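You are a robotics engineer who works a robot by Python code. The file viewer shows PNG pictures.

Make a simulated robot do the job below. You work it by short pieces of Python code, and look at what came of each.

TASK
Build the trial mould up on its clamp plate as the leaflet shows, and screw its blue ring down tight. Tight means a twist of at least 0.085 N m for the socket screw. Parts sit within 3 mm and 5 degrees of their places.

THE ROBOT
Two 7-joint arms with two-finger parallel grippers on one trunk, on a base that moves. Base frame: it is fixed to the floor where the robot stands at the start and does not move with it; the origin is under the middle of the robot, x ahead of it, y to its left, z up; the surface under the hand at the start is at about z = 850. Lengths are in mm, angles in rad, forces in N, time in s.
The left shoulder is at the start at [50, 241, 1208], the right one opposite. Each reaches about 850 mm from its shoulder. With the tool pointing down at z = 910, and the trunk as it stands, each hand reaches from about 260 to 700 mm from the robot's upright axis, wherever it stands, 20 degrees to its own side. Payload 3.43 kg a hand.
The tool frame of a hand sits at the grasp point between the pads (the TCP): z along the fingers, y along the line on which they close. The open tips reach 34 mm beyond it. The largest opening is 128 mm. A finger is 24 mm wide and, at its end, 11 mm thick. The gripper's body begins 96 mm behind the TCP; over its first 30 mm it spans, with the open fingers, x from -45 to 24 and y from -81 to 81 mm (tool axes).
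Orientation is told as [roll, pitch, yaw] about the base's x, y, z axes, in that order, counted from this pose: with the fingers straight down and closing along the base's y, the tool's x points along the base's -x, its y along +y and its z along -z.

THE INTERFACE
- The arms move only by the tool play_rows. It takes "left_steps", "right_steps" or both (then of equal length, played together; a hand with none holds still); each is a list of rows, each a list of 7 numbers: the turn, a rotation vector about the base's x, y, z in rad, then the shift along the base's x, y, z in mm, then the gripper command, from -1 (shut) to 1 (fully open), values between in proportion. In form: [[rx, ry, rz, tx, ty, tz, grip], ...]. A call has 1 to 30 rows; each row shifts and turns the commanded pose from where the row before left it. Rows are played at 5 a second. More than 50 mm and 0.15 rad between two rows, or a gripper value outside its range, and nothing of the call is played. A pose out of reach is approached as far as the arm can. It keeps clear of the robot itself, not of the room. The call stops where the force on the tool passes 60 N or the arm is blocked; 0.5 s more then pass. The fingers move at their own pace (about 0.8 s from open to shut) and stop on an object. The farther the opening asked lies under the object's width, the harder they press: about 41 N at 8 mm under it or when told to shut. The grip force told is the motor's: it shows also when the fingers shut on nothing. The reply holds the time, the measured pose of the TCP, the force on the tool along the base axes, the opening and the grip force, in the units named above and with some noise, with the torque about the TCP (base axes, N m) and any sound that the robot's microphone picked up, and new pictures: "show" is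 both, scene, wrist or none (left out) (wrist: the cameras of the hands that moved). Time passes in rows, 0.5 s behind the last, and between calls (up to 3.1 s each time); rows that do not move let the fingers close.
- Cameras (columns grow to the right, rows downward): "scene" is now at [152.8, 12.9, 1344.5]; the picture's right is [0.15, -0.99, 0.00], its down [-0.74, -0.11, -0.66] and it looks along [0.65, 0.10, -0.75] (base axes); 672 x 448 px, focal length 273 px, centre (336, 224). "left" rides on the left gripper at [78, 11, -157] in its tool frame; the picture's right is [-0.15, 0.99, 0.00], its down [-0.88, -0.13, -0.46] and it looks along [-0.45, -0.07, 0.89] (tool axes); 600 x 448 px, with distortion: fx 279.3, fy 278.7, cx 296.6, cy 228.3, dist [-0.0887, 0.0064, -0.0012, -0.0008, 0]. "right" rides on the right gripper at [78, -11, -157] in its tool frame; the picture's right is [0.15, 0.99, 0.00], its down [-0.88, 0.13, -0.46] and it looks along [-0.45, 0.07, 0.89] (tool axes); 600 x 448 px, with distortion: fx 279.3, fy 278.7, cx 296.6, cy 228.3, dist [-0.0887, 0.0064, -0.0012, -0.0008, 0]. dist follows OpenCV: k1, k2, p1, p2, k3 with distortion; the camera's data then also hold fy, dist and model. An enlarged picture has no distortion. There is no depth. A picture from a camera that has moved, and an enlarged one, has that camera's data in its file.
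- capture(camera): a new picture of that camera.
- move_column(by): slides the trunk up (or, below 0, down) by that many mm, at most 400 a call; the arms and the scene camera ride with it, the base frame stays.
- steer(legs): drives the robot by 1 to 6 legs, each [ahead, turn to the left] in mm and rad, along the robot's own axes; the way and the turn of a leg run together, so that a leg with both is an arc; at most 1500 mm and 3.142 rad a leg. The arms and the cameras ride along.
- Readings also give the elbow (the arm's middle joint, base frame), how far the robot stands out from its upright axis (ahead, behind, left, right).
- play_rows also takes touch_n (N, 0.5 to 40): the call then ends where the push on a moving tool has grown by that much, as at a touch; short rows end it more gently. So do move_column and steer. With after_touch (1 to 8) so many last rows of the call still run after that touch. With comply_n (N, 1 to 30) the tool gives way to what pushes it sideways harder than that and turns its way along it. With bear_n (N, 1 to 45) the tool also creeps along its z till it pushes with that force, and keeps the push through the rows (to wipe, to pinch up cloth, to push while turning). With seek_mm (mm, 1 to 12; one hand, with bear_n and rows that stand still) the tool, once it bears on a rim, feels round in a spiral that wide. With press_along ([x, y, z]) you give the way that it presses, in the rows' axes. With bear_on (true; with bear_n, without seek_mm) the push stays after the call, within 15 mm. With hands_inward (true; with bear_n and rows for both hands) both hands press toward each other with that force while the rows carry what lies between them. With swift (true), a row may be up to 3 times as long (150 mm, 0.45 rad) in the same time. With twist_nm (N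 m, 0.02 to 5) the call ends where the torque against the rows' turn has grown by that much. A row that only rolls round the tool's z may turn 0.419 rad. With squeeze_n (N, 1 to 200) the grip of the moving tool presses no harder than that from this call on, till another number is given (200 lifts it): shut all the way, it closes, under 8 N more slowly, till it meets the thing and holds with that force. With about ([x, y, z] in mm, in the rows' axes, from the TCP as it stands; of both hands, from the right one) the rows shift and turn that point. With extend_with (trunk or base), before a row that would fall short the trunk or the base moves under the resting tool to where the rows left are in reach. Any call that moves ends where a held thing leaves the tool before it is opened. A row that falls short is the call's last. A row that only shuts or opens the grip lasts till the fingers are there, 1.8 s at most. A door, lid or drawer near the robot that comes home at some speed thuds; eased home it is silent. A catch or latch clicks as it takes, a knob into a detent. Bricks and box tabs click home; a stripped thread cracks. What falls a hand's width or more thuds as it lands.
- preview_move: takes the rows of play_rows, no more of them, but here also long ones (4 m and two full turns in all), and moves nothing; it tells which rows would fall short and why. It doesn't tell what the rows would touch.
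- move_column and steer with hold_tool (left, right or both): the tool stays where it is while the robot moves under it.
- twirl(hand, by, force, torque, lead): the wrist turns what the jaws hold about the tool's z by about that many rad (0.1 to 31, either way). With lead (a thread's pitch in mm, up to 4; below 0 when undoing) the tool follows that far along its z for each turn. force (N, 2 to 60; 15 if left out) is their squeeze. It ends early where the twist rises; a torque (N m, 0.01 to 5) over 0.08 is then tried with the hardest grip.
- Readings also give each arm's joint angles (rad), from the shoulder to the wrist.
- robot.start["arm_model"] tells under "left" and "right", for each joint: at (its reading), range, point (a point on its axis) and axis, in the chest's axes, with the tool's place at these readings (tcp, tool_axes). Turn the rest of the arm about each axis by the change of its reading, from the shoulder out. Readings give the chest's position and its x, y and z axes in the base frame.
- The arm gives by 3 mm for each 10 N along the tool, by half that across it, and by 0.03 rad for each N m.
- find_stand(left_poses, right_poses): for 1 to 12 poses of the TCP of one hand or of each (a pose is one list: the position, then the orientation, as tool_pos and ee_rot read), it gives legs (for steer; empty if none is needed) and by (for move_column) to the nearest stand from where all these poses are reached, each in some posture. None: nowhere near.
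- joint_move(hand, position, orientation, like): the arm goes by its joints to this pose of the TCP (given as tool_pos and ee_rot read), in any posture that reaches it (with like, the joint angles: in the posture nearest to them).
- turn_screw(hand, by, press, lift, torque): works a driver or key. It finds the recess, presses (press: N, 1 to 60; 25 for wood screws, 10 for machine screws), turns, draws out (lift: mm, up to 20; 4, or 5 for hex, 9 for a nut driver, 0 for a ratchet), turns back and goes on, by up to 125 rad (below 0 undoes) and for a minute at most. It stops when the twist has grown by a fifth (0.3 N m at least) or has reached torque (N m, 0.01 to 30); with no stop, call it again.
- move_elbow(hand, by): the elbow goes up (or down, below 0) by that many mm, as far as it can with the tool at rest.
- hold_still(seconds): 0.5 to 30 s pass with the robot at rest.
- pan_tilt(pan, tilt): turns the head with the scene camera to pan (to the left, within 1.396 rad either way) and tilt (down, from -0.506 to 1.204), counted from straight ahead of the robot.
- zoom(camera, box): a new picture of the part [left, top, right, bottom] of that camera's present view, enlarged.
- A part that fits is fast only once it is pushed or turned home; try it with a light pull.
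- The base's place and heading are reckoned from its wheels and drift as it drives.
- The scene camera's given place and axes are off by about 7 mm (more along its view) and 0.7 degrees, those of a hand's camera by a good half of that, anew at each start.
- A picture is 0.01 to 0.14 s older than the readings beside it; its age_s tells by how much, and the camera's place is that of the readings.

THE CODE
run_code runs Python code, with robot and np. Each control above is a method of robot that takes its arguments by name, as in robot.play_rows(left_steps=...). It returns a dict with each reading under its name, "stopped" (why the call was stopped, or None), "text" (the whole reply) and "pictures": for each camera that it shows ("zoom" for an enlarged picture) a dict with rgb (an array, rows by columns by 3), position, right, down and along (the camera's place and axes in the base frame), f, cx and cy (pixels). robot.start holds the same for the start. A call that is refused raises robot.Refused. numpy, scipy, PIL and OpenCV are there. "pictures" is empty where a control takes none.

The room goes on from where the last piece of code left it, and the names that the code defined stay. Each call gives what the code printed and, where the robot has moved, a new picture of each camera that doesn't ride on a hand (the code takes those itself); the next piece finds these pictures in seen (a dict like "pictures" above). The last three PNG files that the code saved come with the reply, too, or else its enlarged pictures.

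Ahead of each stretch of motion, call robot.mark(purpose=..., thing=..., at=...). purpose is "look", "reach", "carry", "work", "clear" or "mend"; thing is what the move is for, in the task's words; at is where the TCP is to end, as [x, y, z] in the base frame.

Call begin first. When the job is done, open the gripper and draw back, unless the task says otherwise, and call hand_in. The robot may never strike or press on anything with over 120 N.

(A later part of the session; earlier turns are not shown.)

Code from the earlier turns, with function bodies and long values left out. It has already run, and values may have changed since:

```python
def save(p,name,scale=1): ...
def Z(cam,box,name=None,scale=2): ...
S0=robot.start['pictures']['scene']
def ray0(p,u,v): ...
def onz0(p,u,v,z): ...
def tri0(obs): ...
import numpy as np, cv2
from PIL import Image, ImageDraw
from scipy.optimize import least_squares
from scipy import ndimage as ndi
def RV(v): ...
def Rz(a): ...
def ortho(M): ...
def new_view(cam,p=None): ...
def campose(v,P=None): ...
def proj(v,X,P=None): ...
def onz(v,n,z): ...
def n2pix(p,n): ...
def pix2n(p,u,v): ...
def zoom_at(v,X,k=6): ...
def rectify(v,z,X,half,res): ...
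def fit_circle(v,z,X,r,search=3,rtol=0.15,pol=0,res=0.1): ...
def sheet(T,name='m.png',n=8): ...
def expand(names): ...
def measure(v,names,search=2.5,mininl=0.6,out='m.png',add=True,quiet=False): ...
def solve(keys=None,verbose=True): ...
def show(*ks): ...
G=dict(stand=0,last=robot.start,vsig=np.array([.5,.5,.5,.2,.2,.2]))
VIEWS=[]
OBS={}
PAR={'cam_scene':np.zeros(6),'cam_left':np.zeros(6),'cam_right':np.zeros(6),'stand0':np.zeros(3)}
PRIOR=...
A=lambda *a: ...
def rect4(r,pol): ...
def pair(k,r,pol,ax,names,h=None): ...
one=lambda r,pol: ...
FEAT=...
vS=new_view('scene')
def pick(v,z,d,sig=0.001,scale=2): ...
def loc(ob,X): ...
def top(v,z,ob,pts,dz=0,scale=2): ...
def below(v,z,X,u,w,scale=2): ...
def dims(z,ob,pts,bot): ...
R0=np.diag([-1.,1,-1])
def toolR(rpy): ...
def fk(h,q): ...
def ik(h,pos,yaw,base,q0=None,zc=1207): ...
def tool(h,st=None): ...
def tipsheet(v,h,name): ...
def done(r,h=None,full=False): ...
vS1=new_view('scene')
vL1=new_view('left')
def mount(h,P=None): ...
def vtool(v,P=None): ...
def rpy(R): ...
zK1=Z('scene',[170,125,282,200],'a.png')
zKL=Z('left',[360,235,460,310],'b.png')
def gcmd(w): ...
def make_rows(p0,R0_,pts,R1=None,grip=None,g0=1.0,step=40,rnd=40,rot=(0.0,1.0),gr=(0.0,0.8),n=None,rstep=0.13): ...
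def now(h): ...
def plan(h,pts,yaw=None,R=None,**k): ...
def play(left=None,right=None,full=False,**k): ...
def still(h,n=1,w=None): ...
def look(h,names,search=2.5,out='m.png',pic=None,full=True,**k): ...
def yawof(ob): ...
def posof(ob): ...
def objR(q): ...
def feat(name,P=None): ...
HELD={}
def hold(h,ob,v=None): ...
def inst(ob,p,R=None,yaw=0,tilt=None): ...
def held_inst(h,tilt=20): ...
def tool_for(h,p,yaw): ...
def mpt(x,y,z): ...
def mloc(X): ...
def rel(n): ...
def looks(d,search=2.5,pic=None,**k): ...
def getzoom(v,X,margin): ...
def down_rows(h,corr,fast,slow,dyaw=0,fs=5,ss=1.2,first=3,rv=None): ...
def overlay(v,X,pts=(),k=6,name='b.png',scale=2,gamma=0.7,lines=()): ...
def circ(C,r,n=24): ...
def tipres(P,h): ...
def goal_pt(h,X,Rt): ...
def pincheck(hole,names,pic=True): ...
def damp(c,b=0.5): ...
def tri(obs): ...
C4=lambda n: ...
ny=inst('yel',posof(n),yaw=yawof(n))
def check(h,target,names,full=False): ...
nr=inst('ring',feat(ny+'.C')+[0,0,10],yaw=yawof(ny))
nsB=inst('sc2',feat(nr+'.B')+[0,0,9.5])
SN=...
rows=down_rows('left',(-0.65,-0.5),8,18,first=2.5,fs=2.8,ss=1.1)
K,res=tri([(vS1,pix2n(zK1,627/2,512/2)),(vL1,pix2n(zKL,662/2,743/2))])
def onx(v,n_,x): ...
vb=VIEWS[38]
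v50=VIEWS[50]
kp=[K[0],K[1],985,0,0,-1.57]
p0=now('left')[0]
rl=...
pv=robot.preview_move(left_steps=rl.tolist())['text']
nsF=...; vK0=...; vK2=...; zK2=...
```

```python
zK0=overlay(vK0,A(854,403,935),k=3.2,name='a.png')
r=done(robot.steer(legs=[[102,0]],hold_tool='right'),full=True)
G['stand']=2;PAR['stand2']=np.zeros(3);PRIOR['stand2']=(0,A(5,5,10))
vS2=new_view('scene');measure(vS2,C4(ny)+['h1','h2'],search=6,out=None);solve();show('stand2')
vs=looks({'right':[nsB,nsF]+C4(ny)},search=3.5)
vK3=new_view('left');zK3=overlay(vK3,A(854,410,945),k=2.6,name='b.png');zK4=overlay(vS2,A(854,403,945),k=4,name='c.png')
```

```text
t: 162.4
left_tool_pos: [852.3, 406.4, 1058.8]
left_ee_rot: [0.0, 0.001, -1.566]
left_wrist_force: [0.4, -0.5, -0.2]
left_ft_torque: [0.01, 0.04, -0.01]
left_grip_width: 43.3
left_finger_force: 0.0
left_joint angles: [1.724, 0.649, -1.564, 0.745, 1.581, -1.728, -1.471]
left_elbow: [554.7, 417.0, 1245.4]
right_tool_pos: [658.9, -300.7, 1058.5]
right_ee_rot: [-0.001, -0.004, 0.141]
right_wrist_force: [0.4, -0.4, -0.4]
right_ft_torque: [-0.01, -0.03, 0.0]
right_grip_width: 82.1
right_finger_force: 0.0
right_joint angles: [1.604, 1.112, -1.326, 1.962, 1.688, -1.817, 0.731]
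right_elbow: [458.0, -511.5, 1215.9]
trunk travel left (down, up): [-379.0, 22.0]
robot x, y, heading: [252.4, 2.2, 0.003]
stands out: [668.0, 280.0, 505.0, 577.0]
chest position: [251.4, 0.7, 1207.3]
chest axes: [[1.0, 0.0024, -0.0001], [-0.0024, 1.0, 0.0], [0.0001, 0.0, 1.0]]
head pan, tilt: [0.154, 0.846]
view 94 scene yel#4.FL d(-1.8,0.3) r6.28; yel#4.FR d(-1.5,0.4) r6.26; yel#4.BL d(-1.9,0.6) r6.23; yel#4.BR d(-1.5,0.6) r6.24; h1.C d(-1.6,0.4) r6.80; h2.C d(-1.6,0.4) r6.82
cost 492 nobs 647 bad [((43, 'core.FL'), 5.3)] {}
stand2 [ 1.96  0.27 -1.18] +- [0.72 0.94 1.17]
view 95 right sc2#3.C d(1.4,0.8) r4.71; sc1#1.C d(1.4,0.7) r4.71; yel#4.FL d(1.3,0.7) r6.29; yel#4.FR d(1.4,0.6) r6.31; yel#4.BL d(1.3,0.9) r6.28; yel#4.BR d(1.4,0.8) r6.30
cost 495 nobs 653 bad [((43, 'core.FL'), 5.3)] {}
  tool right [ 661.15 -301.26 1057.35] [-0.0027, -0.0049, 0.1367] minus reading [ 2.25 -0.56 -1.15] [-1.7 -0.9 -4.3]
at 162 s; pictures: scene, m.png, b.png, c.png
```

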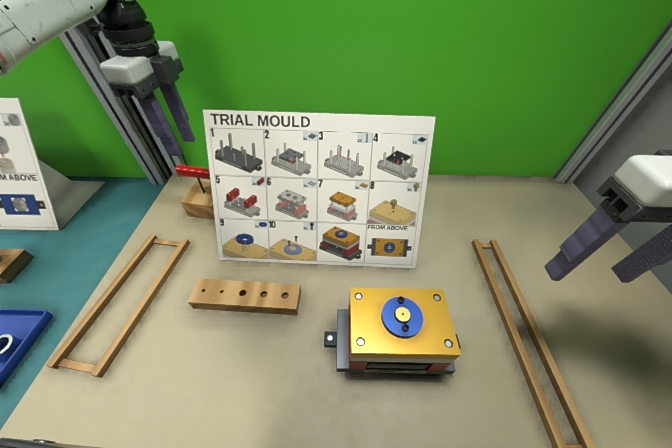

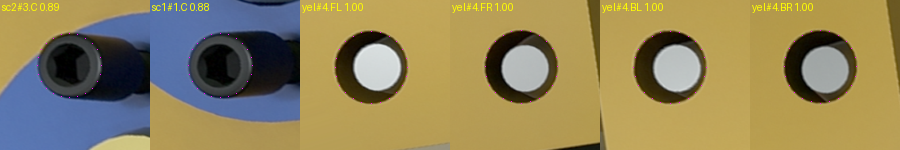

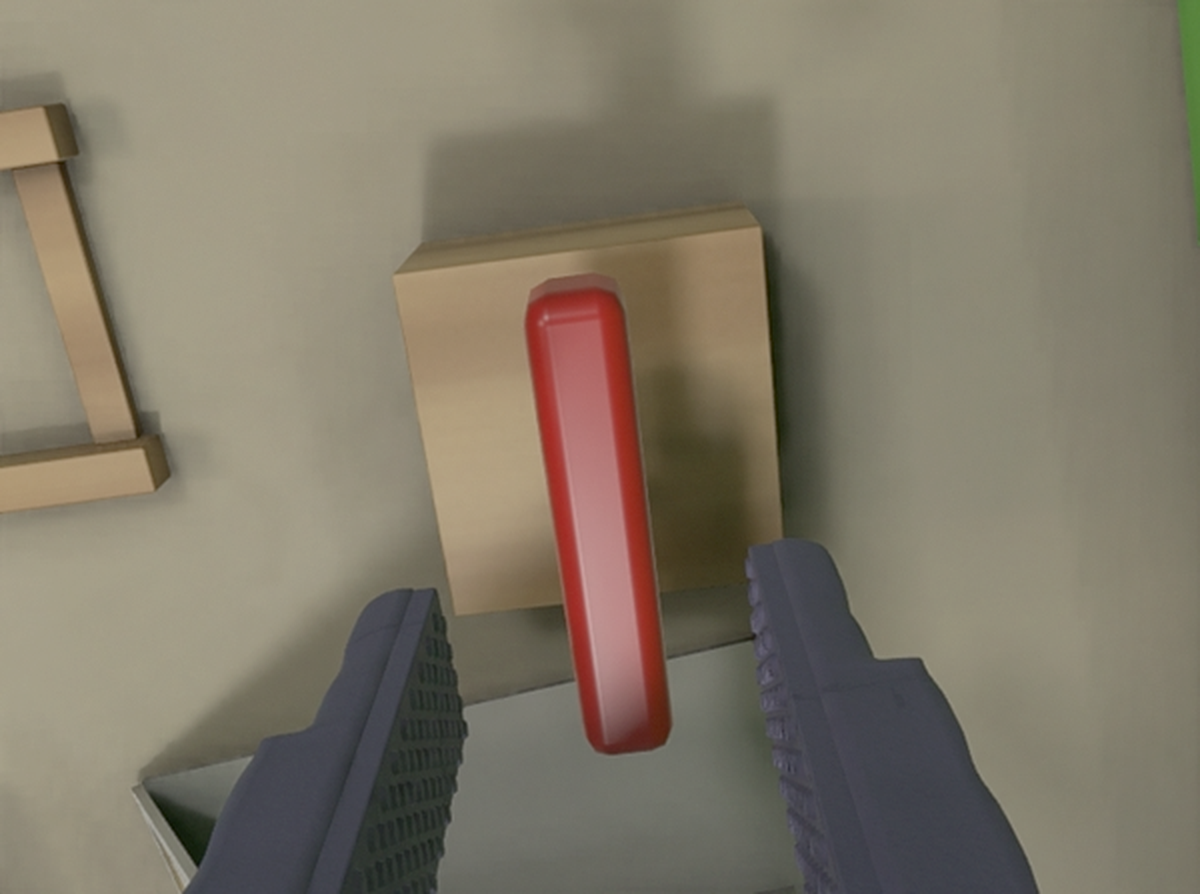

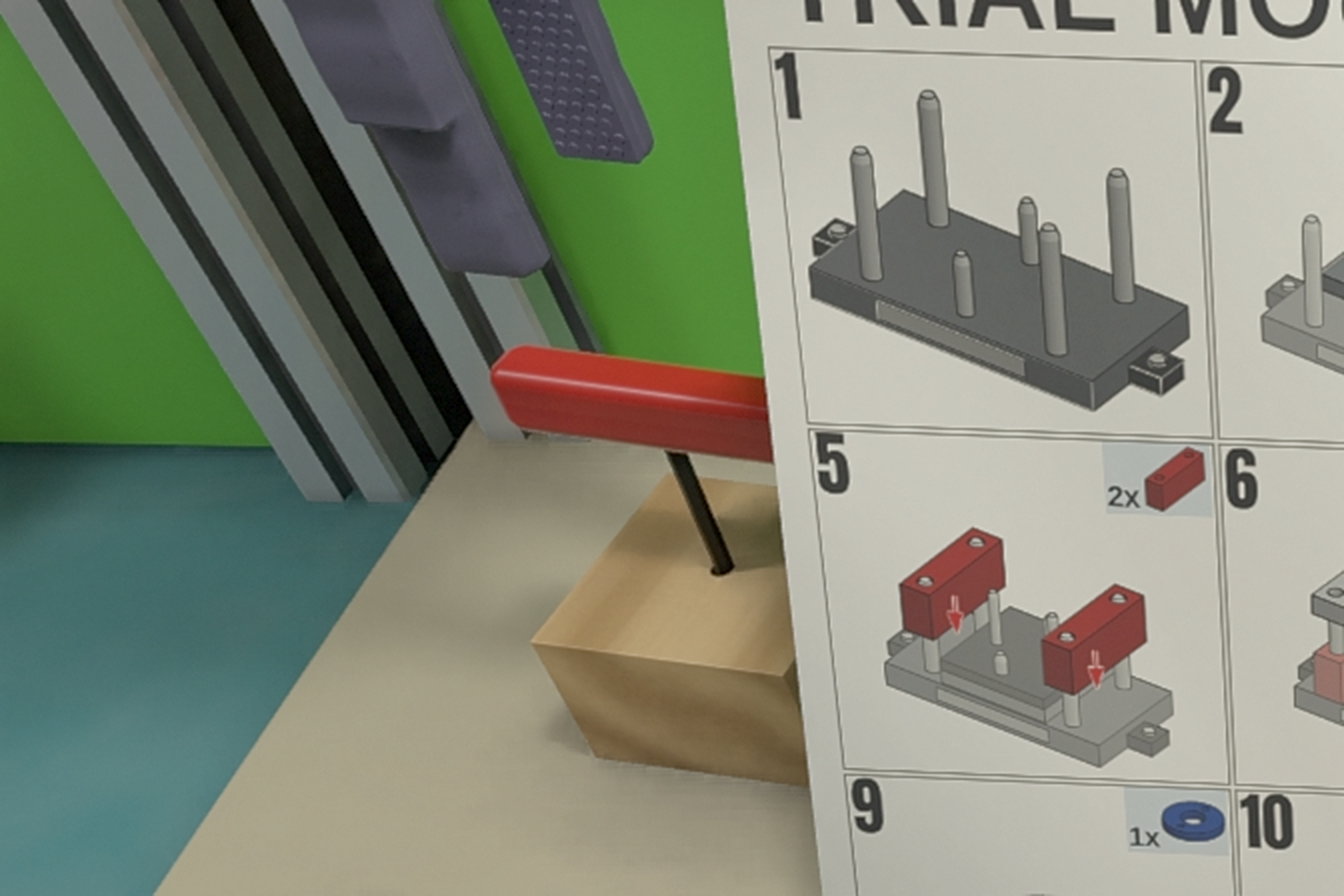

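```python
def showz(z,name,scale=2,gamma=0.7,v=None,pts=()):
    im=Image.fromarray((255*(z['rgb']/255.)**gamma).astype(np.uint8));im=im.resize((im.width*scale,im.height*scale),Image.LANCZOS);D=ImageDraw.Draw(im)
    for P_ in pts:
        u,w=n2pix(z,proj(v,P_))*scale;D.ellipse([u-1.2,w-1.2,u+.8,w+.8],fill=(0,255,255))
    im.save(name)
showz(zK0,'a.png')
```

```text
at 162 s; pictures: a.png
```

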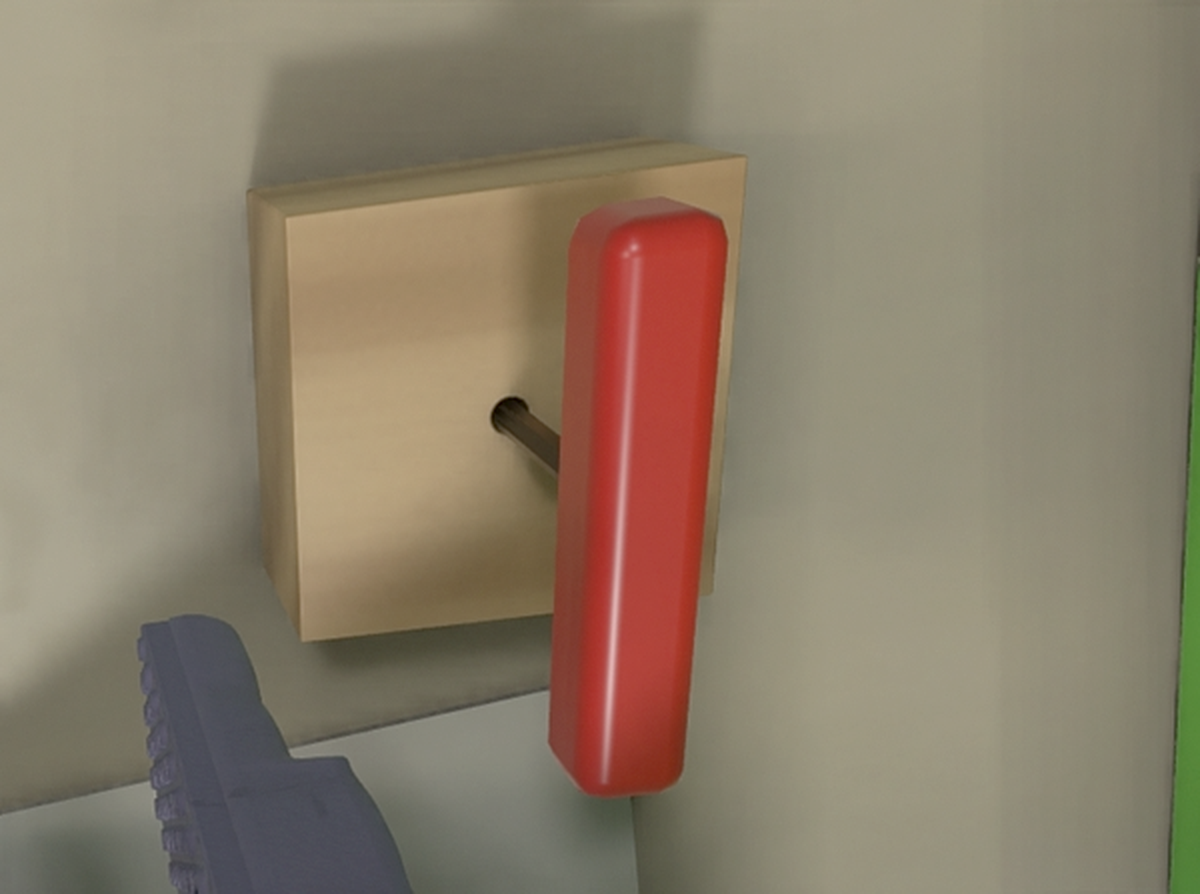

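```python
PAR['kb']=A(40,40);PAR['o_kb']=A(852.5,404,899.8,0)
FEAT['kb']={**one(3.5,1),**{n_:((lambda P,i=i,j=j:(i*P['kb'][0],j*P['kb'][1],0)),0,0) for n_,i,j in (('FL',-1,1),('FR',-1,-1),('BL',1,1),('BR',1,-1))}}
pick(vK0,zK0,{'kb.FL':(286,217),'kb.BL':(747,155),'kb.FR':(303,641),'kb.BR':(713,594),'kb.C':(509,415)},0.0006)
pick(vK3,zK3,{'kb.FL':(394,274),'kb.BL':(761,225),'kb.FR':(456,615)},0.0007)
pick(vK2,zK2,{'kb.FL':(376,602),'kb.FR':(718,643),'kb.BL':(547,394),'kb.C':(626,514)},0.0005)
pick(vS2,zK4,{'kb.FL':(532,640),'kb.FR':(783,675),'kb.BL':(671,474)},0.0006)
pick(vL1,zKL,{'kb.FR':(434,575),'kb.C':(662,741)},0.0006)
solve();show('kb','o_kb','stand2')
def red_edge(z,keep=None):
    im=z['rgb'].astype(float);s=ndi.gaussian_filter((im[...,0]-im[...,1])/(im.sum(-1)+30),0.7)
    m=cv2.resize(s,None,fx=4,fy=4,interpolation=cv2.INTER_LINEAR)>0.19
    c=max(cv2.findContours(m.astype(np.uint8),cv2.RETR_EXTERNAL,cv2.CHAIN_APPROX_NONE)[0],key=cv2.contourArea)[:,0]
    c=(c[::len(c)//120]+0.5)/4
    if keep: c=c[keep(c*2)]
    return np.array([pix2n(z,u,w) for u,w in c])
def sil(q,data):
    R=RV(q[3:6]*1e-3);out=[]
    for v,N in data:
        o,Rc=campose(v);d=np.c_[N,np.ones(len(N))]@Rc.T;d/=np.linalg.norm(d,axis=1)[:,None]
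        o=(o-q[:3])@R;d=d@R;t=(-d@o)[:,None]+np.linspace(-50,50,401);X=o+t[...,None]*d[:,None,:]
        a=abs(X)-(q[6:9]-q[9]);out.append((np.linalg.norm(np.maximum(a,0),axis=-1)+np.minimum(a.max(-1),0)-q[9]).min(1))
    return np.concatenate(out)
data=[(vK0,red_edge(zK0)),(vK3,red_edge(zK3)),(vK2,red_edge(zK2,lambda c:c[:,0]<730)),(vS2,red_edge(zK4,lambda c:c[:,0]<760))]
s=least_squares(lambda q:sil(q,data),A(852,401,961,20,0,0,9,45,12,4),loss='cauchy',f_scale=0.2);KQ=s.x;print(KQ,np.median(abs(s.fun)))
ax=RV(KQ[3:6]*1e-3)[:,2];print('shaft at block top',KQ[:3]-ax*(KQ[2]-posof('kb')[2])-posof('kb'));print(now('left')[0],rpy(now('left')[1])*1e3)
```

```text
cost 518 nobs 670 bad [((43, 'core.FL'), 5.3)] {}
kb [39.91 39.84] +- [0.1 0.1]
o_kb [853.6  403.87 899.23  -9.44] +- [0.46 0.31 0.52 1.5 ]
stand2 [ 1.49  0.36 -1.79] +- [0.43 0.6  0.68]
[854.28 401.61 961.07  21.75   9.38  -9.56   8.62  44.3   10.05   3.82] 0.13075207600287353
shaft at block top [ 0.1  -0.91  0.02]
[ 854.76  404.83 1058.55] [    2.03    -0.15 -1567.42]
at 162 s; pictures: none, as the robot has not moved
```

```python
TL,res=tri([(vS,pix2n(S0,253,62)),(vS1,pix2n(S0,227,86)),(vS2,pix2n(S0,204,109.5))]);print(TL,res)
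RK=RV(KQ[3:6]*1e-3);Rt=RK@toolR([0,0,-np.pi/2]);pt=KQ[:3]+RK[:,2]*10
G['bias_left']=A(2.3,-0.5,-0.5)
rl=plan('left',[pt],R=Rt,step=22,rot=(0,0.6))
pv=robot.preview_move(left_steps=rl.tolist())['text'];print(len(rl),pv)
if TL[1]<337 and 'every row is in reach' in pv:
    play(left=rl)
    vK5=new_view('left');zK5=overlay(vK5,A(854,415,945),k=2.2,name='a.png');vK6=new_view('scene');zK6=overlay(vK6,A(854,403,945),k=5,name='b.png')
    print(vtool(vK5)[0]-pt,(rpy(vtool(vK5)[1])-rpy(Rt))*1e3)
```

```text
[ 856.22  326.81 1113.09] [0.34, 1.08, 1.08]
6 every row is in reach
t 164.0 left pos [850.9, 402.1, 970.0] rot [-0.012, 0.019, -1.575] F [0.3, -0.4, 0.6] T [0.03, -0.03, 0.0] w 43.3 gf 0.0 base [252.3, 2.2, 0.003] chest [251.2, 0.7, 1207.3]
   stopped: None {"left joints allow a turn about the tool's z of": [1.571, -4.363]}
[-1.59 -1.07 -1.64] [-1.89 -3.22  2.56]
at 164 s; pictures: scene, a.png, b.png
```

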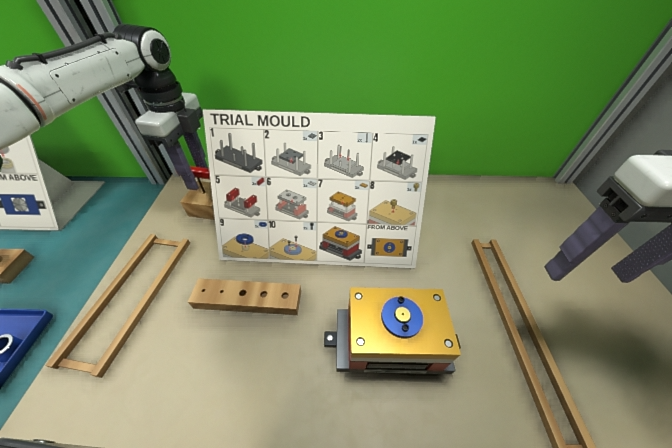

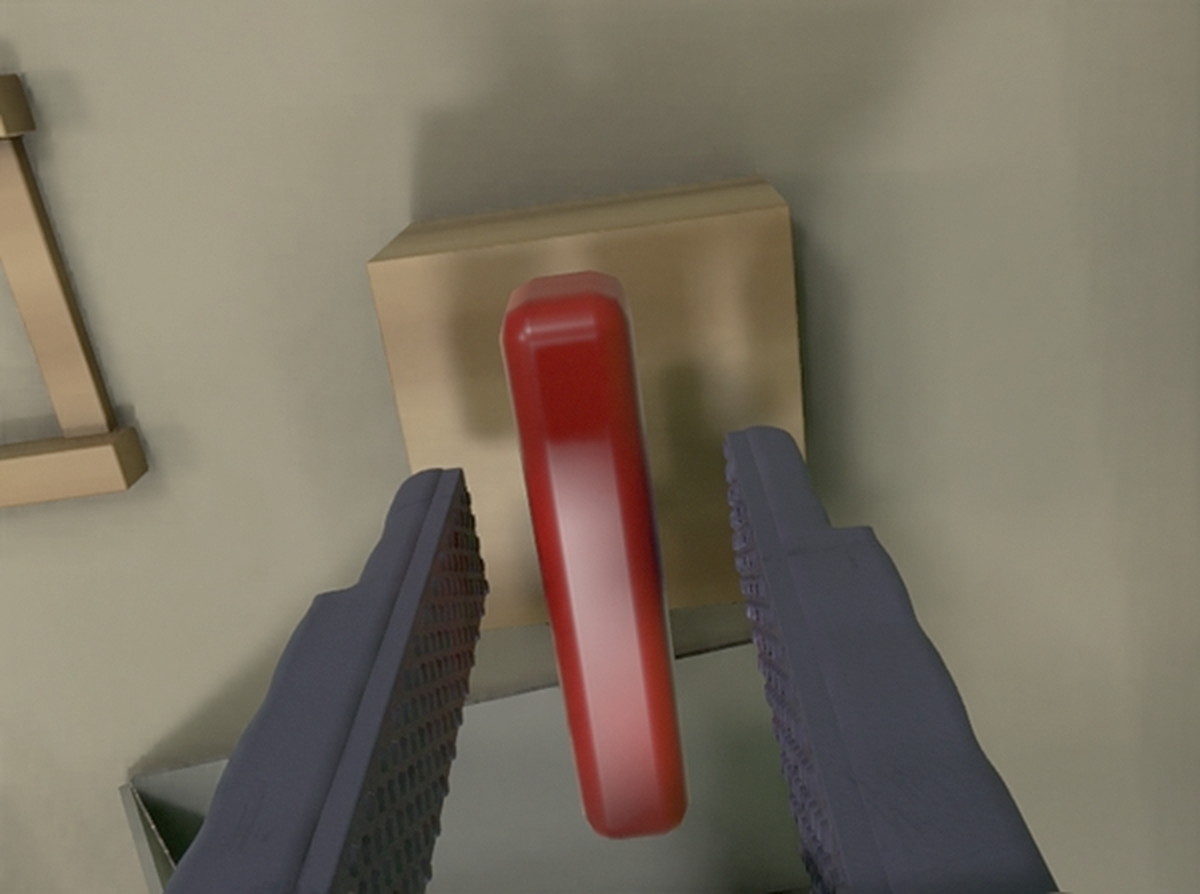

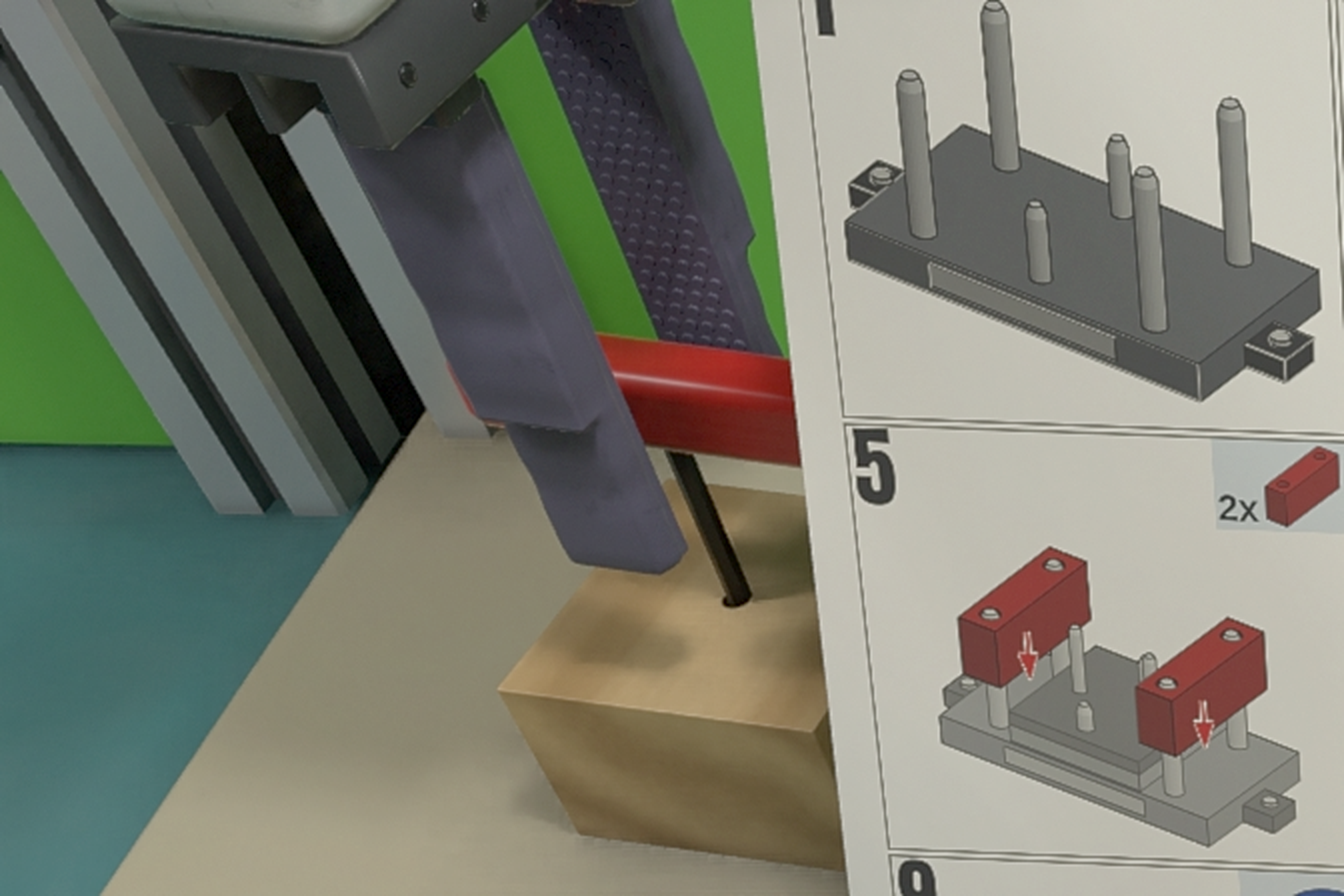

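```python
pick(vK5,zK5,{'kb.FL':(368,263),'kb.BL':(790,205)},0.0008);solve(['v%d'%vK5['id']],verbose=False)
data.append((vK5,red_edge(zK5)))
s=least_squares(lambda q:sil(q,data),KQ,loss='cauchy',f_scale=0.2);KQ=s.x;print(KQ,np.median(abs(s.fun)))
def key_in_hand(v,KQ):
    p,R=vtool(v);RK=RV(KQ[3:6]*1e-3);c=R.T@(KQ[:3]-p);a=-R.T@RK[:,2];print('  centre',c,'axis',a*1e3,'at 100',c+100*a);return c,a
c,a=key_in_hand(vK5,KQ);p,R=vtool(vK5);print(p,R@(c+50*a))
```

```text
[854.09 401.76 961.17  21.06  28.43 -10.36   8.59  44.65  10.68   5.14] 0.13614954541865565
  centre [0.36 0.27 8.44] axis [  2.02 -17.7  999.84] at 100 [  0.56  -1.5  108.43]
[853.91 401.24 969.61] [ -1.24   1.58 -58.41]
at 164 s; pictures: none, as the robot has not moved
```

```python
KEY_P,KEY_R=vtool(vK5)
play(left=still('left',1,0),squeeze_n=200)
if 15<G['last']['left_grip_width']<20:
    robot.mark(purpose='carry',thing='hex key to the far socket screw',at=[611,-60,1085])
    up=-KEY_R[:,2]
    rl=plan('left',[('d',*(up*75)),('d',-70,0,125)],rnd=[20],step=22)
    play(left=rl)
    v=new_view('scene');p,R=now('left');zT=overlay(v,p+R@A(0,0,80),[p+R@A(0,0,t) for t in range(60,131,10)],name='a.png');vT=v
    vT2=new_view('left');zT2=overlay(vT2,posof('kb'),circ(posof('kb'),3.5,12),k=3,name='b.png')
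```

```text
t 165.0 left pos [850.5, 402.3, 971.1] rot [-0.012, 0.019, -1.575] F [-0.9, 0.3, 0.5] T [0.0, 0.01, -0.01] w 16.8 gf 40.9 base [252.3, 2.2, 0.003] chest [251.2, 0.7, 1207.3]
   stopped: None {'left_mean force': [-0.19, 0.22, -0.07], 'right_mean force': [-0.18, -0.01, 0.3], "left joints allow a turn about the tool's z of": [1.571, -4.363]}
t 167.3 left pos [781.4, 401.5, 1096.3] rot [-0.01, 0.019, -1.575] F [-0.5, 0.1, -0.5] T [0.01, 0.02, -0.01] w 16.8 gf 40.6 base [252.3, 2.2, 0.003] chest [251.2, 0.7, 1207.4]
   stopped: None {"left joints allow a turn about the tool's z of": [1.745, -4.189]}
at 167 s; pictures: scene, a.png, b.png
```

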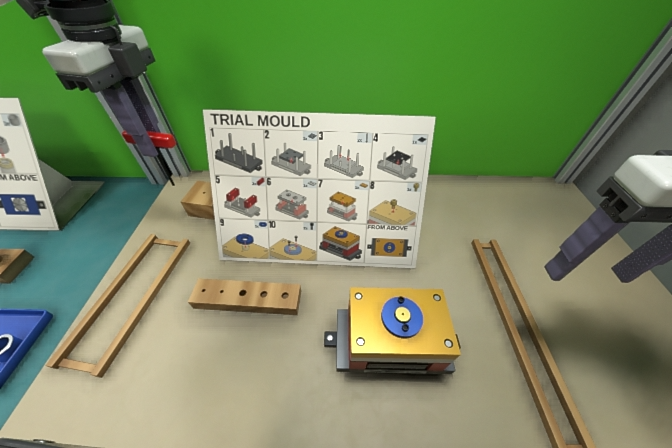

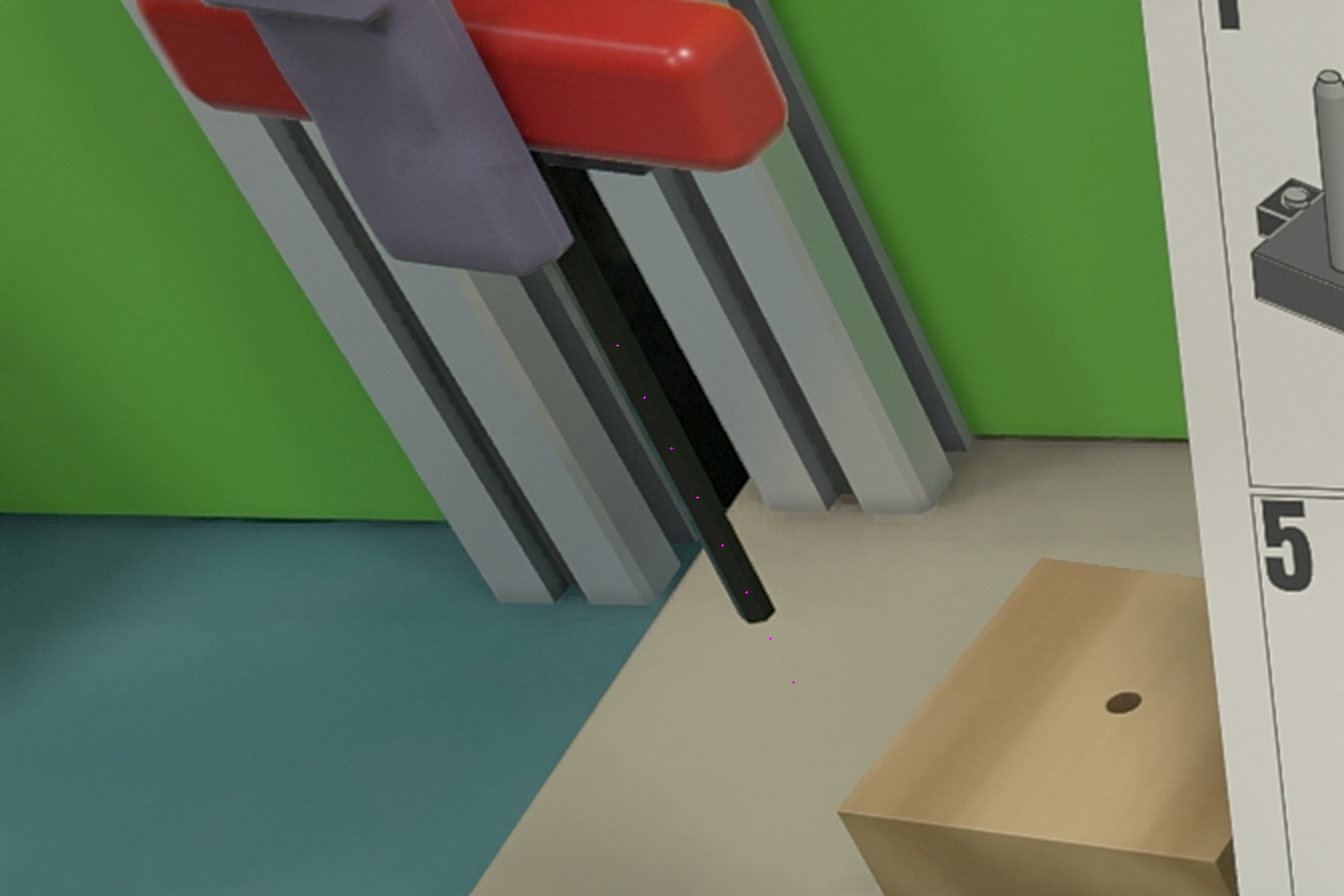

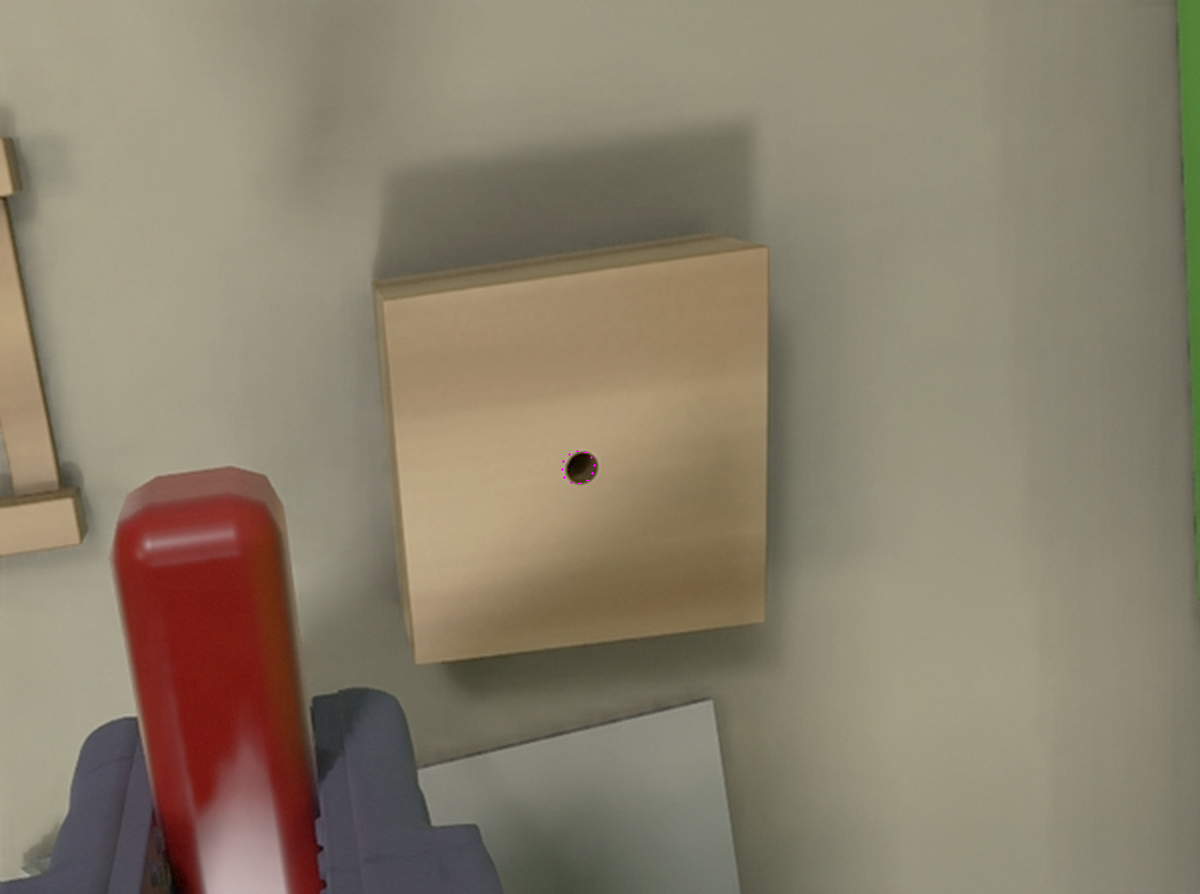

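```python
pick(vT2,zT2,{'kb.FL':(383,301),'kb.BL':(768,246),'kb.FR':(416,664),'kb.BR':(765,622)},0.0006);measure(vT2,['kb.C'],out=None);solve(verbose=False)
HELD['left']=('key',A(0.2,0,114.3),R0)
sB=posof(nsB);Rt=toolR([0,0,0.145]);p=goal_pt('left',sB+[0,0,9],Rt)
rl=plan('left',[[650,340,1125],[p[0],p[1],1125],p],R=Rt,rnd=[90,25],rot=(0.08,0.9),step=42)
pv=robot.preview_move(left_steps=rl.tolist())['text'];print(len(rl),pv)
def tipview(X,k=6):
    vs={}
    for c in ('scene','right','left'):
        vs[c]=v=new_view(c);measure(v,C4(ny),search=3.5,out=None,quiet=True,mininl=0.85);solve(['v%d'%v['id']],verbose=False)
    p,R=vtool(vs['left']);t=p+R@HELD['left'][1];print('  n',[sum(k_[0]==v['id'] for k_ in OBS) for v in vs.values()],'tool',p,np.round(rpy(R),4).tolist(),'tip-target',t-X)
    T=[]
    for c in ('scene','right'):
        v=vs[c];z=zoom_at(v,X+[0,0,5]);v['tz']=z;u,w=np.round(n2pix(z,proj(v,X+[0,0,5]))).astype(int);v['to']=(u-75,w-75)
        im=Image.fromarray((255*(z['rgb']/255.)**0.55).astype(np.uint8)).crop((u-75,w-75,u+75,w+75)).resize((600,600),Image.BICUBIC);D=ImageDraw.Draw(im)
        for P_,col in [(a,(255,0,255)) for a in circ(t,2.7,12)]+[(a,(0,255,255)) for a in circ(X,4.7,16)]:
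            a,b=(n2pix(z,proj(v,P_))-v['to'])*4;D.ellipse([a-1.5,b-1.5,a+.5,b+.5],fill=col)
        T.append(im)
    sheet(T,'a.png');return vs,t-X
if 'every row is in reach' in pv:
    play(left=rl);vs,e=tipview(sB)
```

```text
view 100 left kb.C d(0.7,-0.2) r3.42
18 every row is in reach
t 171.2 left pos [609.3, -57.5, 1092.9] rot [-0.002, 0.009, 0.143] F [-0.1, -0.2, -0.5] T [0.02, 0.0, 0.02] w 16.8 gf 41.2 base [252.2, 2.2, 0.003] chest [249.7, 0.6, 1207.3]
   stopped: None {"left joints allow a turn about the tool's z of": [4.712, -1.745]}
  n [4, 3, 4] tool [ 612.1   -58.17 1092.28] [-0.0033, 0.0077, 0.1408] tip-target [-0.36  1.81  8.81]
at 171 s; pictures: scene, a.png
```

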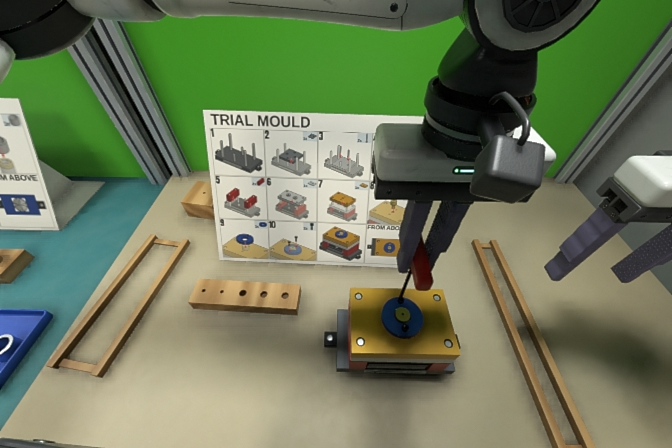

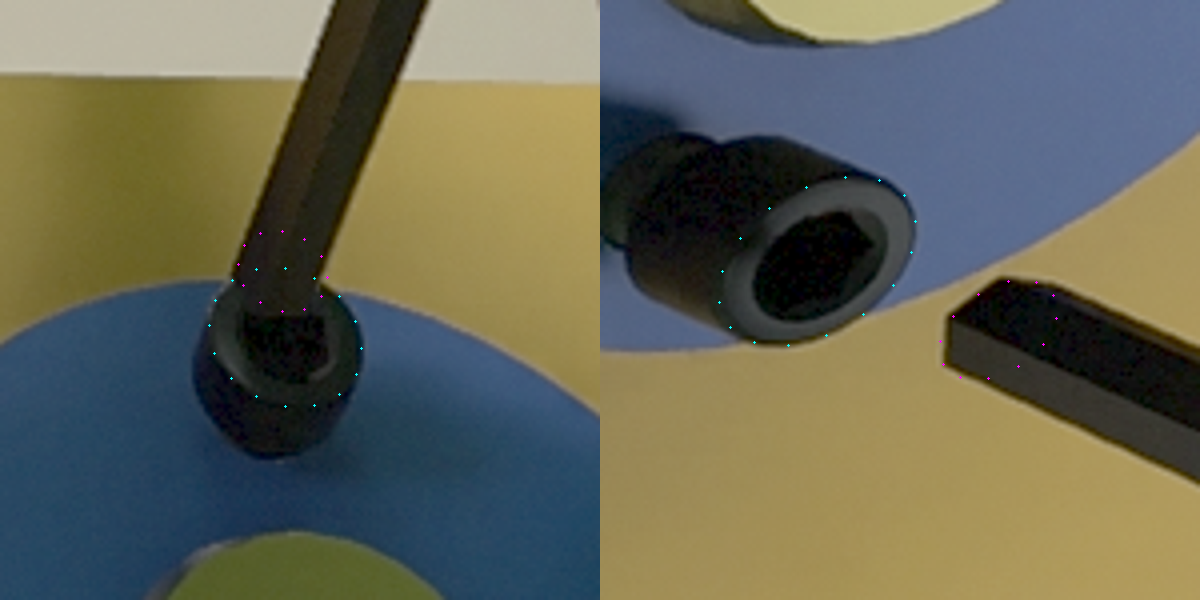

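```python
HELD['left']=('key',A(0.3,0.2,114.3),R0)
robot.mark(purpose='work',thing='far socket screw of the blue ring (step 10)',at=(sB+[0,0,107]).tolist())
play(left=[[0.001,-0.0025,-0.015,0.15,-0.8,-2,-1]]*2,about=[0,0,-114])
vs,e=tipview(sB)
```

```text
t 172.1 left pos [610.0, -59.8, 1090.1] rot [-0.002, -0.001, 0.116] F [0.2, 0.1, -1.1] T [-0.03, 0.0, -0.02] w 16.8 gf 41.1 base [252.2, 2.2, 0.003] chest [249.6, 0.5, 1207.3]
   stopped: None {"left joints allow a turn about the tool's z of": [4.712, -1.745]}
  n [4, 3, 4] tool [ 611.62  -60.42 1088.76] [-0.0019, -0.0027, 0.1137] tip-target [0.19 0.07 5.28]
at 172 s; pictures: scene, a.png
```

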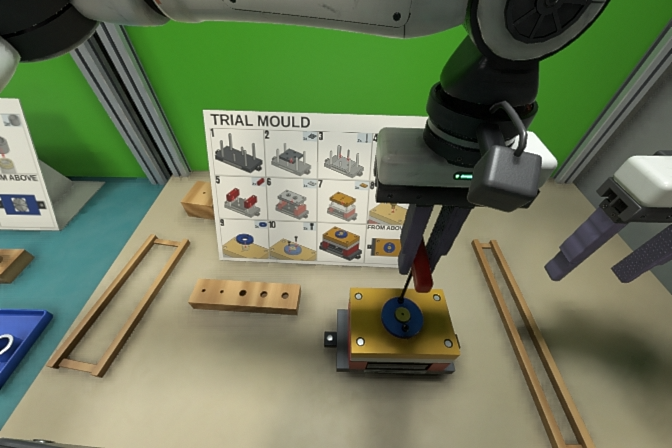

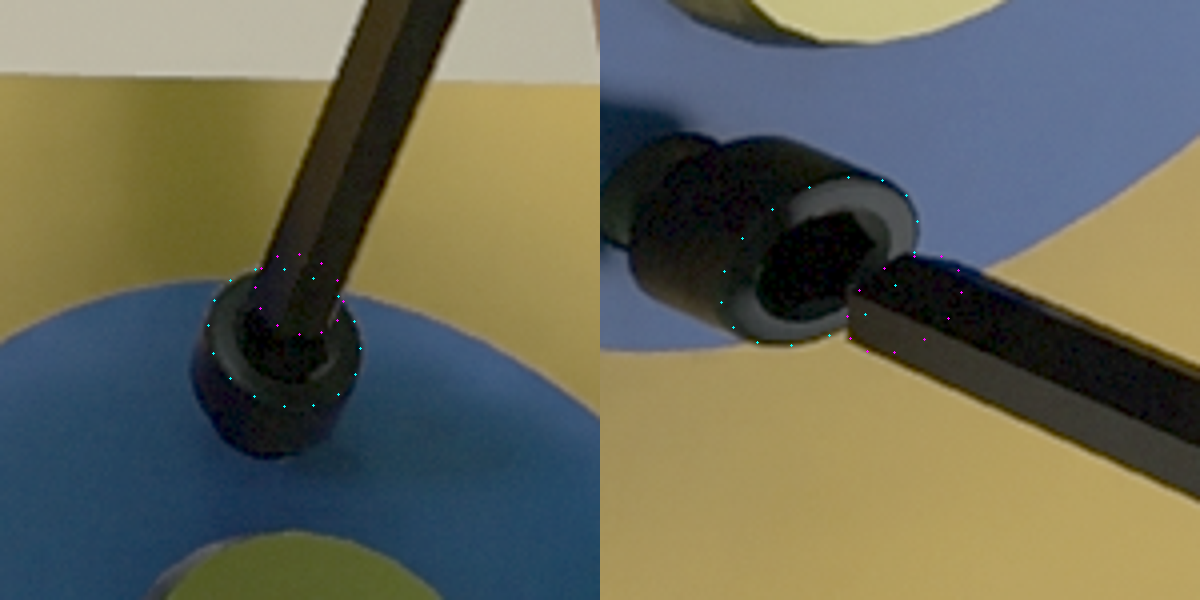

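```python
r=done(robot.turn_screw(hand='left',by=32,press=10,lift=5,torque=0.2),full=True)
vs,e=tipview(feat(ny+'.sB')+[0,0,16])
```

```text
t: 238.1
left_tool_pos: [608.2, -59.5, 1086.4]
left_ee_rot: [-0.004, 0.004, 2.229]
left_wrist_force: [-0.2, 0.5, -0.9]
left_ft_torque: [0.01, -0.02, 0.02]
left_grip_width: 16.8
left_finger_force: 41.0
left_joint angles: [1.688, 0.031, -1.332, 1.641, 1.703, -1.801, -2.417]
left_elbow: [609.0, 231.6, 1248.4]
right_tool_pos: [658.9, -300.8, 1058.6]
right_ee_rot: [-0.001, -0.004, 0.141]
right_wrist_force: [-1.3, 0.1, 0.5]
right_ft_torque: [-0.02, 0.01, 0.0]
right_grip_width: 82.1
right_finger_force: 0.0
right_joint angles: [1.602, 1.112, -1.328, 1.962, 1.686, -1.813, 0.73]
right_elbow: [456.9, -510.5, 1218.5]
trunk travel left (down, up): [-380.0, 21.0]
robot x, y, heading: [252.3, 2.2, 0.003]
stands out: [456.0, 280.0, 296.0, 577.0]
chest position: [251.5, 0.9, 1209.1]
chest axes: [[1.0, 0.0023, -0.0001], [-0.0023, 1.0, 0.0001], [0.0001, -0.0001, 1.0]]
head pan, tilt: [0.154, 0.846]
turned: 13.526
  n [4, 3, 2] tool [ 611.1   -60.08 1084.9 ] [-0.0025, 0.0042, 2.2265] tip-target [ 0.17 -0.1   5.23]
at 238 s; pictures: scene, a.png
```

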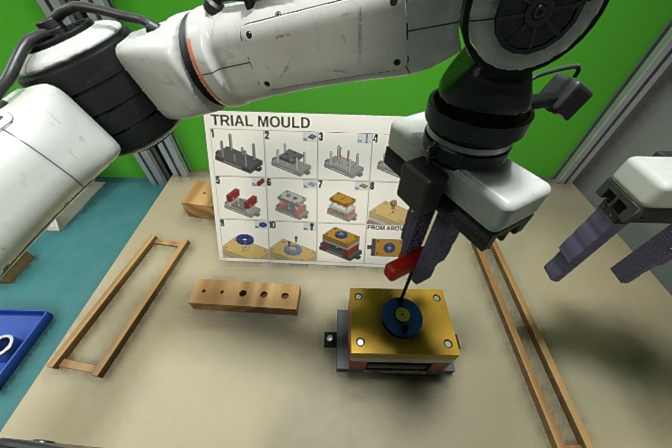

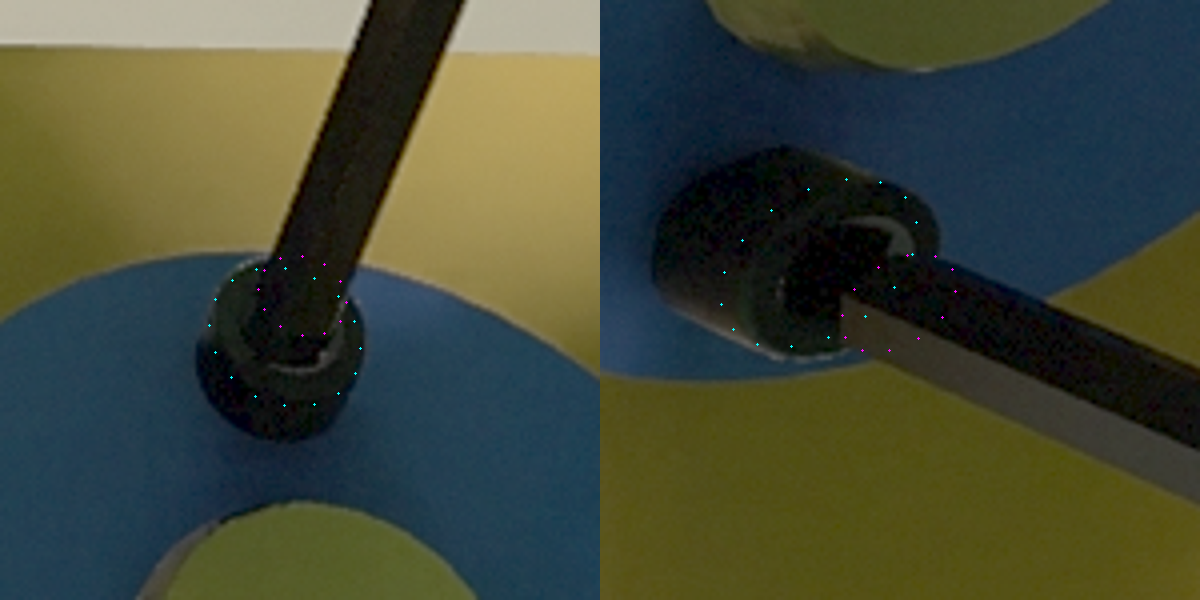

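```python
r=done(robot.turn_screw(hand='left',by=20,press=10,lift=5,torque=0.2),'left');print(r['text'].split('head pan')[1])
vs,e=tipview(feat(ny+'.sB')+[0,0,16])
```

```text
t 280.9 left pos [609.1, -59.3, 1077.6] rot [0.002, 0.002, -1.88] F [1.1, -0.3, 0.1] T [-0.04, 0.0, 0.03] w 16.8 gf 40.7 base [252.3, 2.2, 0.003] chest [250.1, -0.9, 1210.3]
   stopped: the twist has grown {'turned': 9.896}
, tilt: [0.154, 0.846]
turned: 9.896
stopped: the twist has grown
  n [4, 3, 3] tool [ 610.92  -60.96 1077.  ] [0.0034, 0.0031, -1.8841] tip-target [ 0.21  0.03 -2.67]
at 281 s; pictures: scene, a.png
```

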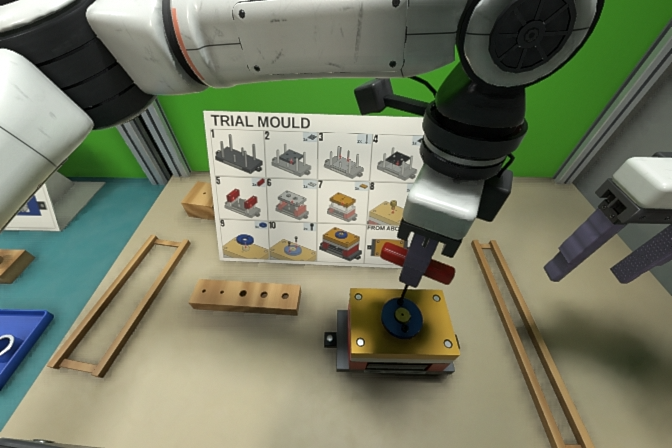

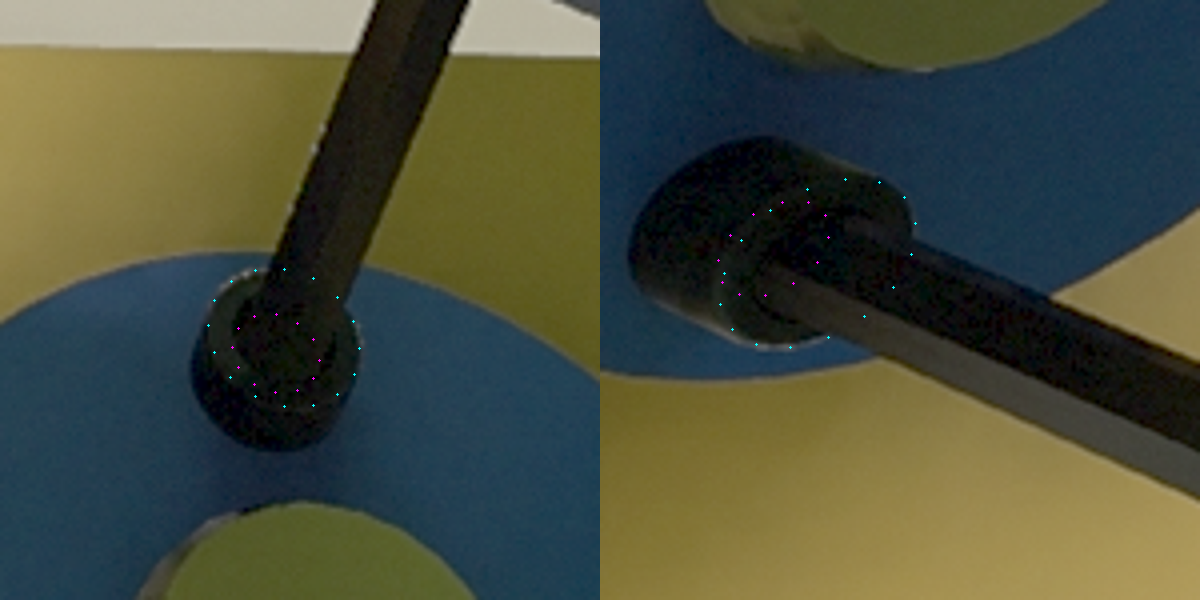

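```python
rows=[[0,0,-0.015,0,0,-0.4,-1]]*2+[[0,0,-0.015,0,0,0,-1]]*18
r=play(left=rows,twist_nm=0.15);print(r['text'].split('head pan')[1])
```

```text
t 283.7 left pos [609.1, -59.0, 1077.6] rot [0.003, 0.001, -2.032] F [-0.3, 0.6, 0.1] T [0.01, 0.0, 0.03] w 16.8 gf 40.6 base [252.2, 2.2, 0.003] chest [250.2, -1.0, 1210.4]
   stopped: stopped in row 13 (left hand): the torque grew by the amount asked; the commanded pose is now the measured one {"left joints allow a turn about the tool's z of": [2.618, -4.014], 'stopped in row 13 (left hand)': 'the torque grew by the amount asked; the commanded pose is now the measured one'}
, tilt: [0.154, 0.846]
stopped in row 13 (left hand): the torque grew by the amount asked; the commanded pose is now the measured one
at 284 s; pictures: scene
```

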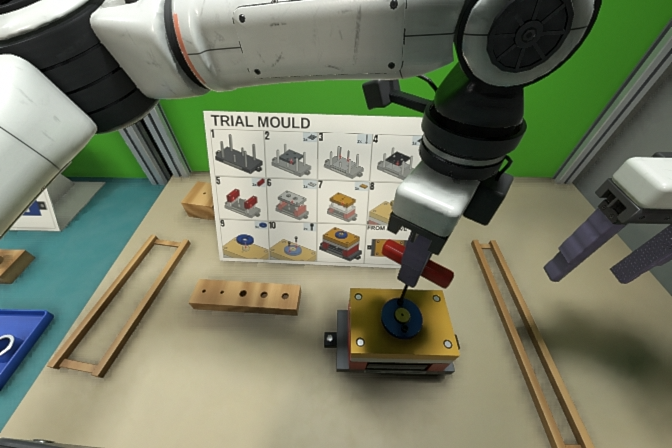

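```python
r=play(left=[[0,0,-0.012,0,0,-0.2,-1]]*3+[[0,0,0,0,0,0,-1]]*2,twist_nm=0.35);print(r['text'].split('head pan')[1])
```

```text
t 285.5 left pos [608.8, -59.1, 1077.9] rot [-0.003, -0.004, -2.064] F [-2.6, 0.2, 2.3] T [-0.03, 0.05, 0.32] w 16.8 gf 41.1 base [252.3, 2.2, 0.003] chest [249.9, -0.9, 1210.5]
   stopped: None {'left_mean force': [-2.2, 0.05, 2.48], 'right_mean force': [-0.15, 0.07, -0.01], "left joints allow a turn about the tool's z of": [2.443, -4.014]}
, tilt: [0.154, 0.846]
at 286 s; pictures: scene
```

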